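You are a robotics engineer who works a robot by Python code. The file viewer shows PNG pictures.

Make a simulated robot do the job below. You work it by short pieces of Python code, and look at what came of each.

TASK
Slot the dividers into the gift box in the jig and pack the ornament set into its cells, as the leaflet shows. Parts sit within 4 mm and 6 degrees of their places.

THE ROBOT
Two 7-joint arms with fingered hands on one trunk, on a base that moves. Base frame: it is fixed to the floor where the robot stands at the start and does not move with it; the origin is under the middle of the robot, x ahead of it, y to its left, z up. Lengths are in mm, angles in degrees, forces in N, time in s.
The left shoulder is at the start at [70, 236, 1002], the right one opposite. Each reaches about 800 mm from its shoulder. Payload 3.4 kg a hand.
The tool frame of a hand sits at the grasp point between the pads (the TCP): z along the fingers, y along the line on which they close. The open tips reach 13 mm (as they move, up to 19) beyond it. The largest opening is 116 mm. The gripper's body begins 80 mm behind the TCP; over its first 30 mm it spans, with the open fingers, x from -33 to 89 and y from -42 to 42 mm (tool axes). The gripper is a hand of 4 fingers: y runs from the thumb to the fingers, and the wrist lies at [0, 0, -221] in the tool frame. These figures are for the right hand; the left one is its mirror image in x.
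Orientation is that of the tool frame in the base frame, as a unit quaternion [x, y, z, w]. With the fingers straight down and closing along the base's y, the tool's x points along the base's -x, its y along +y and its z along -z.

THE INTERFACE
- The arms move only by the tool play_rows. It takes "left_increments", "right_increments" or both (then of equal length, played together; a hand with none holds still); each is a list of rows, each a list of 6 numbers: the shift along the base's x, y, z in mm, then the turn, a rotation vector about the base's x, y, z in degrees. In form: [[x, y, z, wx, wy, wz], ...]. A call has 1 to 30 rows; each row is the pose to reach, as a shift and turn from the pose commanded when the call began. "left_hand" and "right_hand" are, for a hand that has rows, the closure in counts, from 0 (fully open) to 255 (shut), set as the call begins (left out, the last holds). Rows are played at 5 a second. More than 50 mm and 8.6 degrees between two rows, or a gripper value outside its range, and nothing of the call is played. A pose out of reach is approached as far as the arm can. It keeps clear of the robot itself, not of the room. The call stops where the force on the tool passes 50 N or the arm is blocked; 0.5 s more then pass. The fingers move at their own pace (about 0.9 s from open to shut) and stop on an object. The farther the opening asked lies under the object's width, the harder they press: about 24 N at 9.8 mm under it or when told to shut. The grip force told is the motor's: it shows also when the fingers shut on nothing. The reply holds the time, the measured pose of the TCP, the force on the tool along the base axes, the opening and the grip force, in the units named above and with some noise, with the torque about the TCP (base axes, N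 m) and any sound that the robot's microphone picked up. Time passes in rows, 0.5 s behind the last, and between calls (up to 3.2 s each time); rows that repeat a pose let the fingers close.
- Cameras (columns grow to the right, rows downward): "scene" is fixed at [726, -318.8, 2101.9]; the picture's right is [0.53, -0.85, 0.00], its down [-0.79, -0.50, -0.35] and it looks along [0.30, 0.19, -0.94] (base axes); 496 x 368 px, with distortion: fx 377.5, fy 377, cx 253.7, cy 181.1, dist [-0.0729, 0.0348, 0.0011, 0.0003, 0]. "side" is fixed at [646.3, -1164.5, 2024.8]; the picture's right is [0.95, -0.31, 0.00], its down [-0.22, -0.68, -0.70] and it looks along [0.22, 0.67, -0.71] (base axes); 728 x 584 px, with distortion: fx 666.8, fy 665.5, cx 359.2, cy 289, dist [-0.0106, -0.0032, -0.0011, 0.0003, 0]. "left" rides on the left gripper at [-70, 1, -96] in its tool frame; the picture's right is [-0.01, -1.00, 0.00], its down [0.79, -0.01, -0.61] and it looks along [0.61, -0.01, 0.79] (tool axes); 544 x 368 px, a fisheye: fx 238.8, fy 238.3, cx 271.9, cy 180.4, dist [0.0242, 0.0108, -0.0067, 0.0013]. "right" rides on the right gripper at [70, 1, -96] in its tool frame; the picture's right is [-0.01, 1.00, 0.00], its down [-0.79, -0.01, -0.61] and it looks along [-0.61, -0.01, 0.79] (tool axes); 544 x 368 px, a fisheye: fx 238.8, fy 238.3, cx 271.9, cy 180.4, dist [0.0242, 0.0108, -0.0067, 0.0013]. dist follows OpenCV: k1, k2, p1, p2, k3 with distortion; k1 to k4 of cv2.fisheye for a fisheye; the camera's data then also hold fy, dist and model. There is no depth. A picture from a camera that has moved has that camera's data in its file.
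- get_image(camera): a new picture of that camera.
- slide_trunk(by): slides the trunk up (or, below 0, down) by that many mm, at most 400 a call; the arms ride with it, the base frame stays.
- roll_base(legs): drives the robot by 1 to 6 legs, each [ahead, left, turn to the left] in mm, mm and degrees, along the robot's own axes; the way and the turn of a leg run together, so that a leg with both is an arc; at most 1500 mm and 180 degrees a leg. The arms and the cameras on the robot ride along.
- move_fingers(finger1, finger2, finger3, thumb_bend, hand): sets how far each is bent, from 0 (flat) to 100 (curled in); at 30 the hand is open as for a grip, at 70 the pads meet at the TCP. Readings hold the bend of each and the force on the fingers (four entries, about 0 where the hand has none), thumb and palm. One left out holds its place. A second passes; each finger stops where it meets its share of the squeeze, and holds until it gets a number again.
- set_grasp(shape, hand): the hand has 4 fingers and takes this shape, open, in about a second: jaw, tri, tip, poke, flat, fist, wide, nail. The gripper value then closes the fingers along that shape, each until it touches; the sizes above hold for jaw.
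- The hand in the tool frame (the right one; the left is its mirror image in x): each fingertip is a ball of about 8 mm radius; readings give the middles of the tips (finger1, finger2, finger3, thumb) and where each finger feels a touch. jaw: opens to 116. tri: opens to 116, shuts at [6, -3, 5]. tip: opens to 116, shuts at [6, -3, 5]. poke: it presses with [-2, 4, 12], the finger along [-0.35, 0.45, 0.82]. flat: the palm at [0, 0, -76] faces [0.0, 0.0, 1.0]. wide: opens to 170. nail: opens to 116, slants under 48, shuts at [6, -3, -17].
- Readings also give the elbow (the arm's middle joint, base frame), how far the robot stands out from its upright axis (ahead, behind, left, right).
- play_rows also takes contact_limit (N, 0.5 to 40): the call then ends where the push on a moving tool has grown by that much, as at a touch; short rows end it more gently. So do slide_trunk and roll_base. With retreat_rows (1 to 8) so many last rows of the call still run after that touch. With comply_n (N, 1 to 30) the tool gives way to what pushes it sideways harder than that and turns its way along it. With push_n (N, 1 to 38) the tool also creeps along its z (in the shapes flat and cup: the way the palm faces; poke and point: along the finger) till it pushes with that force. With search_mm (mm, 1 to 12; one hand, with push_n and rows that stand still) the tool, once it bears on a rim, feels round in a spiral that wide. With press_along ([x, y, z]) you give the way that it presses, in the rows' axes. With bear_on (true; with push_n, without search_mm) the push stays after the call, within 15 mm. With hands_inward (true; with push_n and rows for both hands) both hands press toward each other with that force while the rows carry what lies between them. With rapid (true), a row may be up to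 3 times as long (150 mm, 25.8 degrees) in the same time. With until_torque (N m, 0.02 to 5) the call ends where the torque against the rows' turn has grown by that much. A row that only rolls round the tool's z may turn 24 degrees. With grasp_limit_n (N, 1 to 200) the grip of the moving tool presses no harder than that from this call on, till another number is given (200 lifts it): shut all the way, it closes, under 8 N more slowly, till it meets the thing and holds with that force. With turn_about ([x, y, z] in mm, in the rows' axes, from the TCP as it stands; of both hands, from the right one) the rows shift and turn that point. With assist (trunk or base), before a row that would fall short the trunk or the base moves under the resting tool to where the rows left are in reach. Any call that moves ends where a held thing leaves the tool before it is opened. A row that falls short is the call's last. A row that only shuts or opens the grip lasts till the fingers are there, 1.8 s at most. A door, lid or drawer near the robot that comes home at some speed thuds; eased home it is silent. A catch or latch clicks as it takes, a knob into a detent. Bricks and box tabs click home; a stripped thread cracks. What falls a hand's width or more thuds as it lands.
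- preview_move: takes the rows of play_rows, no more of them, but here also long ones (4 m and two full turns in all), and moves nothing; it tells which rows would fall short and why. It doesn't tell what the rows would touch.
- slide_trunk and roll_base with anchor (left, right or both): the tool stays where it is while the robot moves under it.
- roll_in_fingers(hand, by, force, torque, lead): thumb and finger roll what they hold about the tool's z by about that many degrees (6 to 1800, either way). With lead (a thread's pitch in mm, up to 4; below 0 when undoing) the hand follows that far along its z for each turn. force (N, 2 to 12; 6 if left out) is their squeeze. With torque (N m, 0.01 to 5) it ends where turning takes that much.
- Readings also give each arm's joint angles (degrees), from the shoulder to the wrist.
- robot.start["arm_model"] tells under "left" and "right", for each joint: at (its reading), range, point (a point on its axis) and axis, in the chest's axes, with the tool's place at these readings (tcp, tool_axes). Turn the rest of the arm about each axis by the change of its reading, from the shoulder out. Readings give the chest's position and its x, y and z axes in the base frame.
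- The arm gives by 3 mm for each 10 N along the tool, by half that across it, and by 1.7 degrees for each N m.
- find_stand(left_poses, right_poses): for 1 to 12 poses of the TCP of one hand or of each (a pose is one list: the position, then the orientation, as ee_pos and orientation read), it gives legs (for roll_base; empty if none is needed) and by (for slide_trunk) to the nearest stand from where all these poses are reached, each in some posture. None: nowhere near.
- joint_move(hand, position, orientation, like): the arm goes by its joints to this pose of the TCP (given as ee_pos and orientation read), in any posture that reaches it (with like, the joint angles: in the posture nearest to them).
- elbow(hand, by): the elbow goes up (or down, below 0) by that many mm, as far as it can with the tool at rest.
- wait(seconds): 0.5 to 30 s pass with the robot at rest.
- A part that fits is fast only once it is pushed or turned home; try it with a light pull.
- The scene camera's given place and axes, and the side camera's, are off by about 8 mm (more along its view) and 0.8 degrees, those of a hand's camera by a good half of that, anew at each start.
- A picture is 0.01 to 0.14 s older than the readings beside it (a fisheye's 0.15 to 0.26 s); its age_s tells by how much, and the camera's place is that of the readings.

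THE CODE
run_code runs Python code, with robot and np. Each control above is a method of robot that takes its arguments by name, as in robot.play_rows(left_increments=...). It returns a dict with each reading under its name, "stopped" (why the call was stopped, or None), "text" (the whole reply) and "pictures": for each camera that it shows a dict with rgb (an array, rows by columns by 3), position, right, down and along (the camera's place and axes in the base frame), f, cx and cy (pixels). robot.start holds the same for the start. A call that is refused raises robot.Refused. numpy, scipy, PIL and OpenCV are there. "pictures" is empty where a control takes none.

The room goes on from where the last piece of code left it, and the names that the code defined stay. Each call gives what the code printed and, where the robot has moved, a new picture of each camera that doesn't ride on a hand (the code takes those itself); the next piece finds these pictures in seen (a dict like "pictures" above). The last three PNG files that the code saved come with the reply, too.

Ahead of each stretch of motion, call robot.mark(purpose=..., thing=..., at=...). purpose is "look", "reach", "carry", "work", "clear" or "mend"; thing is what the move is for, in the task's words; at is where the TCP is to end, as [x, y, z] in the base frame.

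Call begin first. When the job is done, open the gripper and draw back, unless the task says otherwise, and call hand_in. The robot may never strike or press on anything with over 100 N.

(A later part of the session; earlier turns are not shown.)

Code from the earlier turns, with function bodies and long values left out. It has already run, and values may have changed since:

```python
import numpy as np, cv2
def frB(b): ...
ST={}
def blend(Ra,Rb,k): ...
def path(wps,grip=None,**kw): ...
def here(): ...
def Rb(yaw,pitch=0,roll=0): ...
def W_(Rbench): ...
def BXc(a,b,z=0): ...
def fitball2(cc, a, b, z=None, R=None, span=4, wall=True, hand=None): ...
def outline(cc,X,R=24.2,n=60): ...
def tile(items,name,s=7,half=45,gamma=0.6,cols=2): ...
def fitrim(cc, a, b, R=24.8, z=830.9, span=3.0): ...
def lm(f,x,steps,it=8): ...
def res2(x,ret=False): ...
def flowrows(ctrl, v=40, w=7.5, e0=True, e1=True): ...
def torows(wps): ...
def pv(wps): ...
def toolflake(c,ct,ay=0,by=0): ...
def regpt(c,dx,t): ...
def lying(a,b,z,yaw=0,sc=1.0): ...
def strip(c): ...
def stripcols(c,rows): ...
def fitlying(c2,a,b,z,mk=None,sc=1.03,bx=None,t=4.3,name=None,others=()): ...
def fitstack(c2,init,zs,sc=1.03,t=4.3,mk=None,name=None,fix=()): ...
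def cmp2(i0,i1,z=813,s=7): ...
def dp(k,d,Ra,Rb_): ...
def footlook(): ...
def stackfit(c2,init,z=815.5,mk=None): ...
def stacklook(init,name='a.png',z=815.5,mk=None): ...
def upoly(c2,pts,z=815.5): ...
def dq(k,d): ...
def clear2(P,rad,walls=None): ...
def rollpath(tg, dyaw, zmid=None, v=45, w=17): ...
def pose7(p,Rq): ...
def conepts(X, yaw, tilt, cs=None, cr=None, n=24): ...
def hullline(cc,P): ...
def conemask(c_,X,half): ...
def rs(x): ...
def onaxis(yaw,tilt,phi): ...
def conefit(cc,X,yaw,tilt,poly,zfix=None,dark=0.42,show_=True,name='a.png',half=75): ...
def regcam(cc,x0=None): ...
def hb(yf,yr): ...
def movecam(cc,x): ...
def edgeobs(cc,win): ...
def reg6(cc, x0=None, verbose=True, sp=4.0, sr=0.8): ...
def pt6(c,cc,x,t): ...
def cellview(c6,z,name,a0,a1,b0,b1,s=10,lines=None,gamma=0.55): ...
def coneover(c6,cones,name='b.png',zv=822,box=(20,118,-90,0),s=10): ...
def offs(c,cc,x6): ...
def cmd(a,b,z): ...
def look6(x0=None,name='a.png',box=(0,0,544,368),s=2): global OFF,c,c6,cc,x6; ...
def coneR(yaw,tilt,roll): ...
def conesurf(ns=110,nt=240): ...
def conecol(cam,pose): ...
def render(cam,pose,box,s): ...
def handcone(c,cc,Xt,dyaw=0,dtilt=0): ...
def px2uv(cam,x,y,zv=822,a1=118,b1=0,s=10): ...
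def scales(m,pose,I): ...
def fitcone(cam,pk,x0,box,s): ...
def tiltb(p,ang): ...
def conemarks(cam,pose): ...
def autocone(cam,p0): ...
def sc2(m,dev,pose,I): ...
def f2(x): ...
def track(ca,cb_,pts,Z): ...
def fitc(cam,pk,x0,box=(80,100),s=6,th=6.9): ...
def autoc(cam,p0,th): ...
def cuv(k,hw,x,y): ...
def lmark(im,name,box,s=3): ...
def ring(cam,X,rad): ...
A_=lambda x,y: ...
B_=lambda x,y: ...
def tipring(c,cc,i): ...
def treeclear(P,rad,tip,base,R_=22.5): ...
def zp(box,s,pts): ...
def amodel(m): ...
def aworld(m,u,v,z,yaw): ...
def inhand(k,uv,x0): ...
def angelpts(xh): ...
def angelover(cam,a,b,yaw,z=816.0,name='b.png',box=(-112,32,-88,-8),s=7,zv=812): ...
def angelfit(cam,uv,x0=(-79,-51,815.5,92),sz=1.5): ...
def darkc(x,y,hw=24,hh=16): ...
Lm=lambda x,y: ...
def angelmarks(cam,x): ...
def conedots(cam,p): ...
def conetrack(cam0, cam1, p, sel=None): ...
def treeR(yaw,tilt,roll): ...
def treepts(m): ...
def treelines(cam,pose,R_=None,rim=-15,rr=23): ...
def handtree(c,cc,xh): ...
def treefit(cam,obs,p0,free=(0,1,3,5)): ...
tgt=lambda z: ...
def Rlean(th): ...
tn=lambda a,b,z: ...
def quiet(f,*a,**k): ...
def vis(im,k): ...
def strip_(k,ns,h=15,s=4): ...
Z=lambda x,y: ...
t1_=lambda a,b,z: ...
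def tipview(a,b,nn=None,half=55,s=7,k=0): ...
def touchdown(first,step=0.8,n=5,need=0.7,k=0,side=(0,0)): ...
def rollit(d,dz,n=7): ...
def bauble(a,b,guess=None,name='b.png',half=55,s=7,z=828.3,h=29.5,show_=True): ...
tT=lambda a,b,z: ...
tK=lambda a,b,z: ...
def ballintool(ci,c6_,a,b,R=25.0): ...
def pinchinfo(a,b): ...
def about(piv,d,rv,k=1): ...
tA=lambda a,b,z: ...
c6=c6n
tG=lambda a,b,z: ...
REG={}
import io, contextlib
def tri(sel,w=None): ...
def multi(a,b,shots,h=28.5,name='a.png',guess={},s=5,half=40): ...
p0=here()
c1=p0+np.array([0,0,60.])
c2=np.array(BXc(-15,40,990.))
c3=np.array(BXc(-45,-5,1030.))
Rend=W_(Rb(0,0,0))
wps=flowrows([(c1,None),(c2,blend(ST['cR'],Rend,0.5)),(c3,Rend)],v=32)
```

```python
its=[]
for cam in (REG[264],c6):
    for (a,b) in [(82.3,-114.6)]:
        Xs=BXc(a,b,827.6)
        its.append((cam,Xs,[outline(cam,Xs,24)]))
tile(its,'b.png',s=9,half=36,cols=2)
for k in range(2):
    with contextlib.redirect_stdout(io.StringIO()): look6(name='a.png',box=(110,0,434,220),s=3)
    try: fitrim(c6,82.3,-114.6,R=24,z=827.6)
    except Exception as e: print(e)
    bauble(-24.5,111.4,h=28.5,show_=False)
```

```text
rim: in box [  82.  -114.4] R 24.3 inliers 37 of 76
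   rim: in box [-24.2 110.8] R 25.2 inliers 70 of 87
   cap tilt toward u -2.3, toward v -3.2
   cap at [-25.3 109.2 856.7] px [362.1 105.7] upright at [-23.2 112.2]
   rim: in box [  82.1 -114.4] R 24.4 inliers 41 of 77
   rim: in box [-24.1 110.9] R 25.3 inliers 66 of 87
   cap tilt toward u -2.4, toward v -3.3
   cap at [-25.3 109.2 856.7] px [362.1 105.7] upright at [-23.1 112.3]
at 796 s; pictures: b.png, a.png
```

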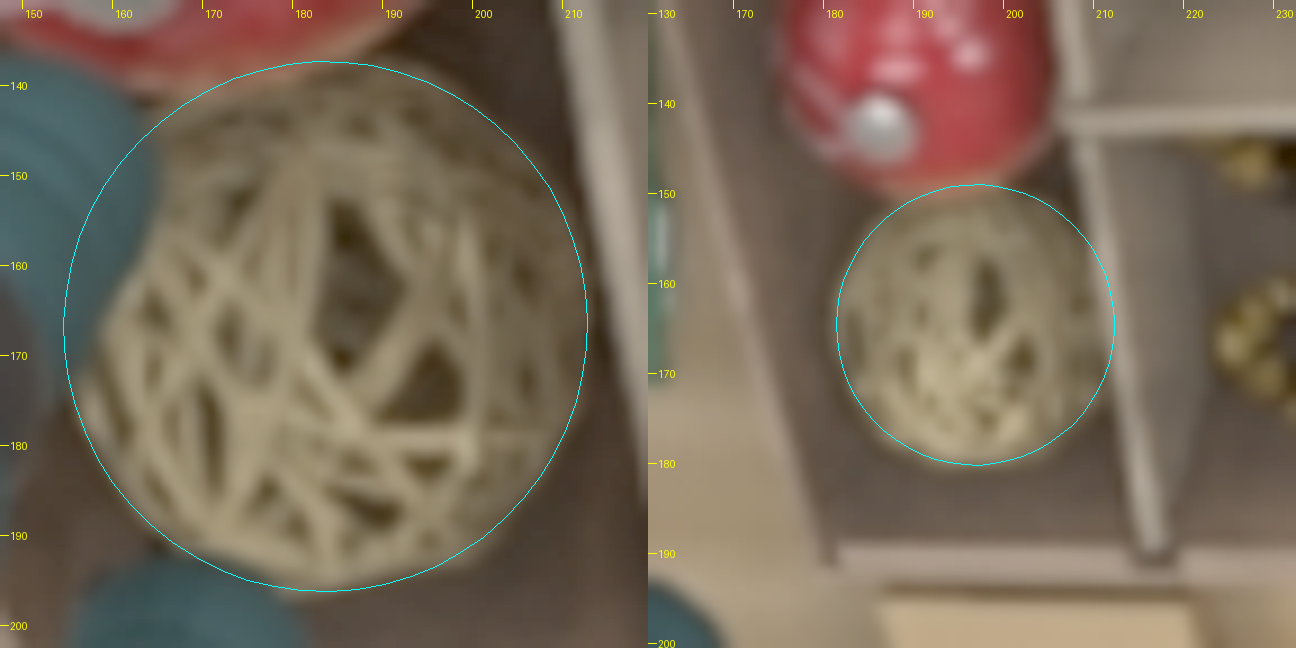

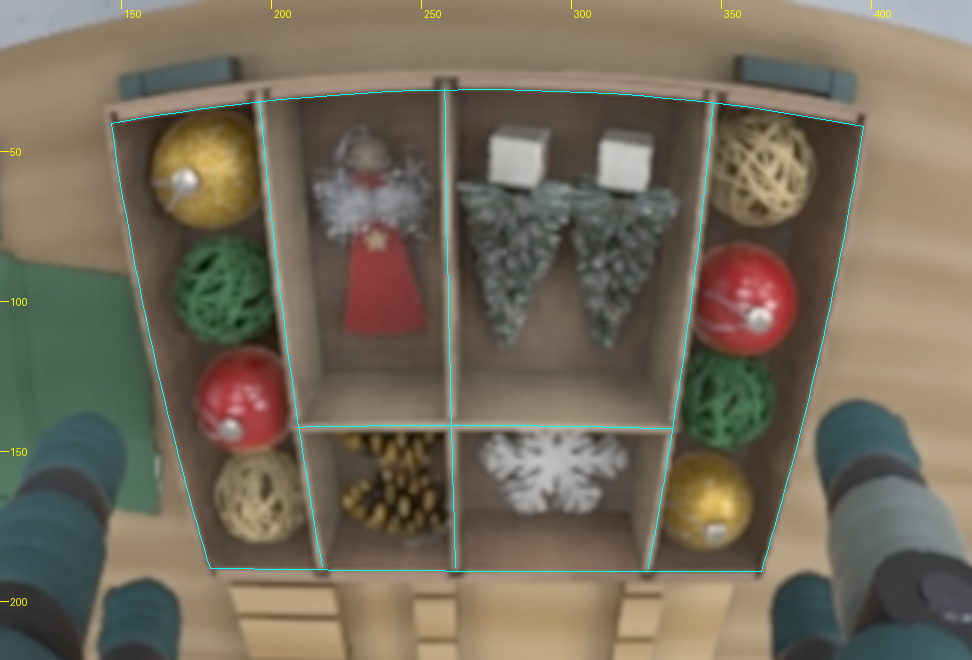

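Request:
hand_in()

```text
Handed in.
```

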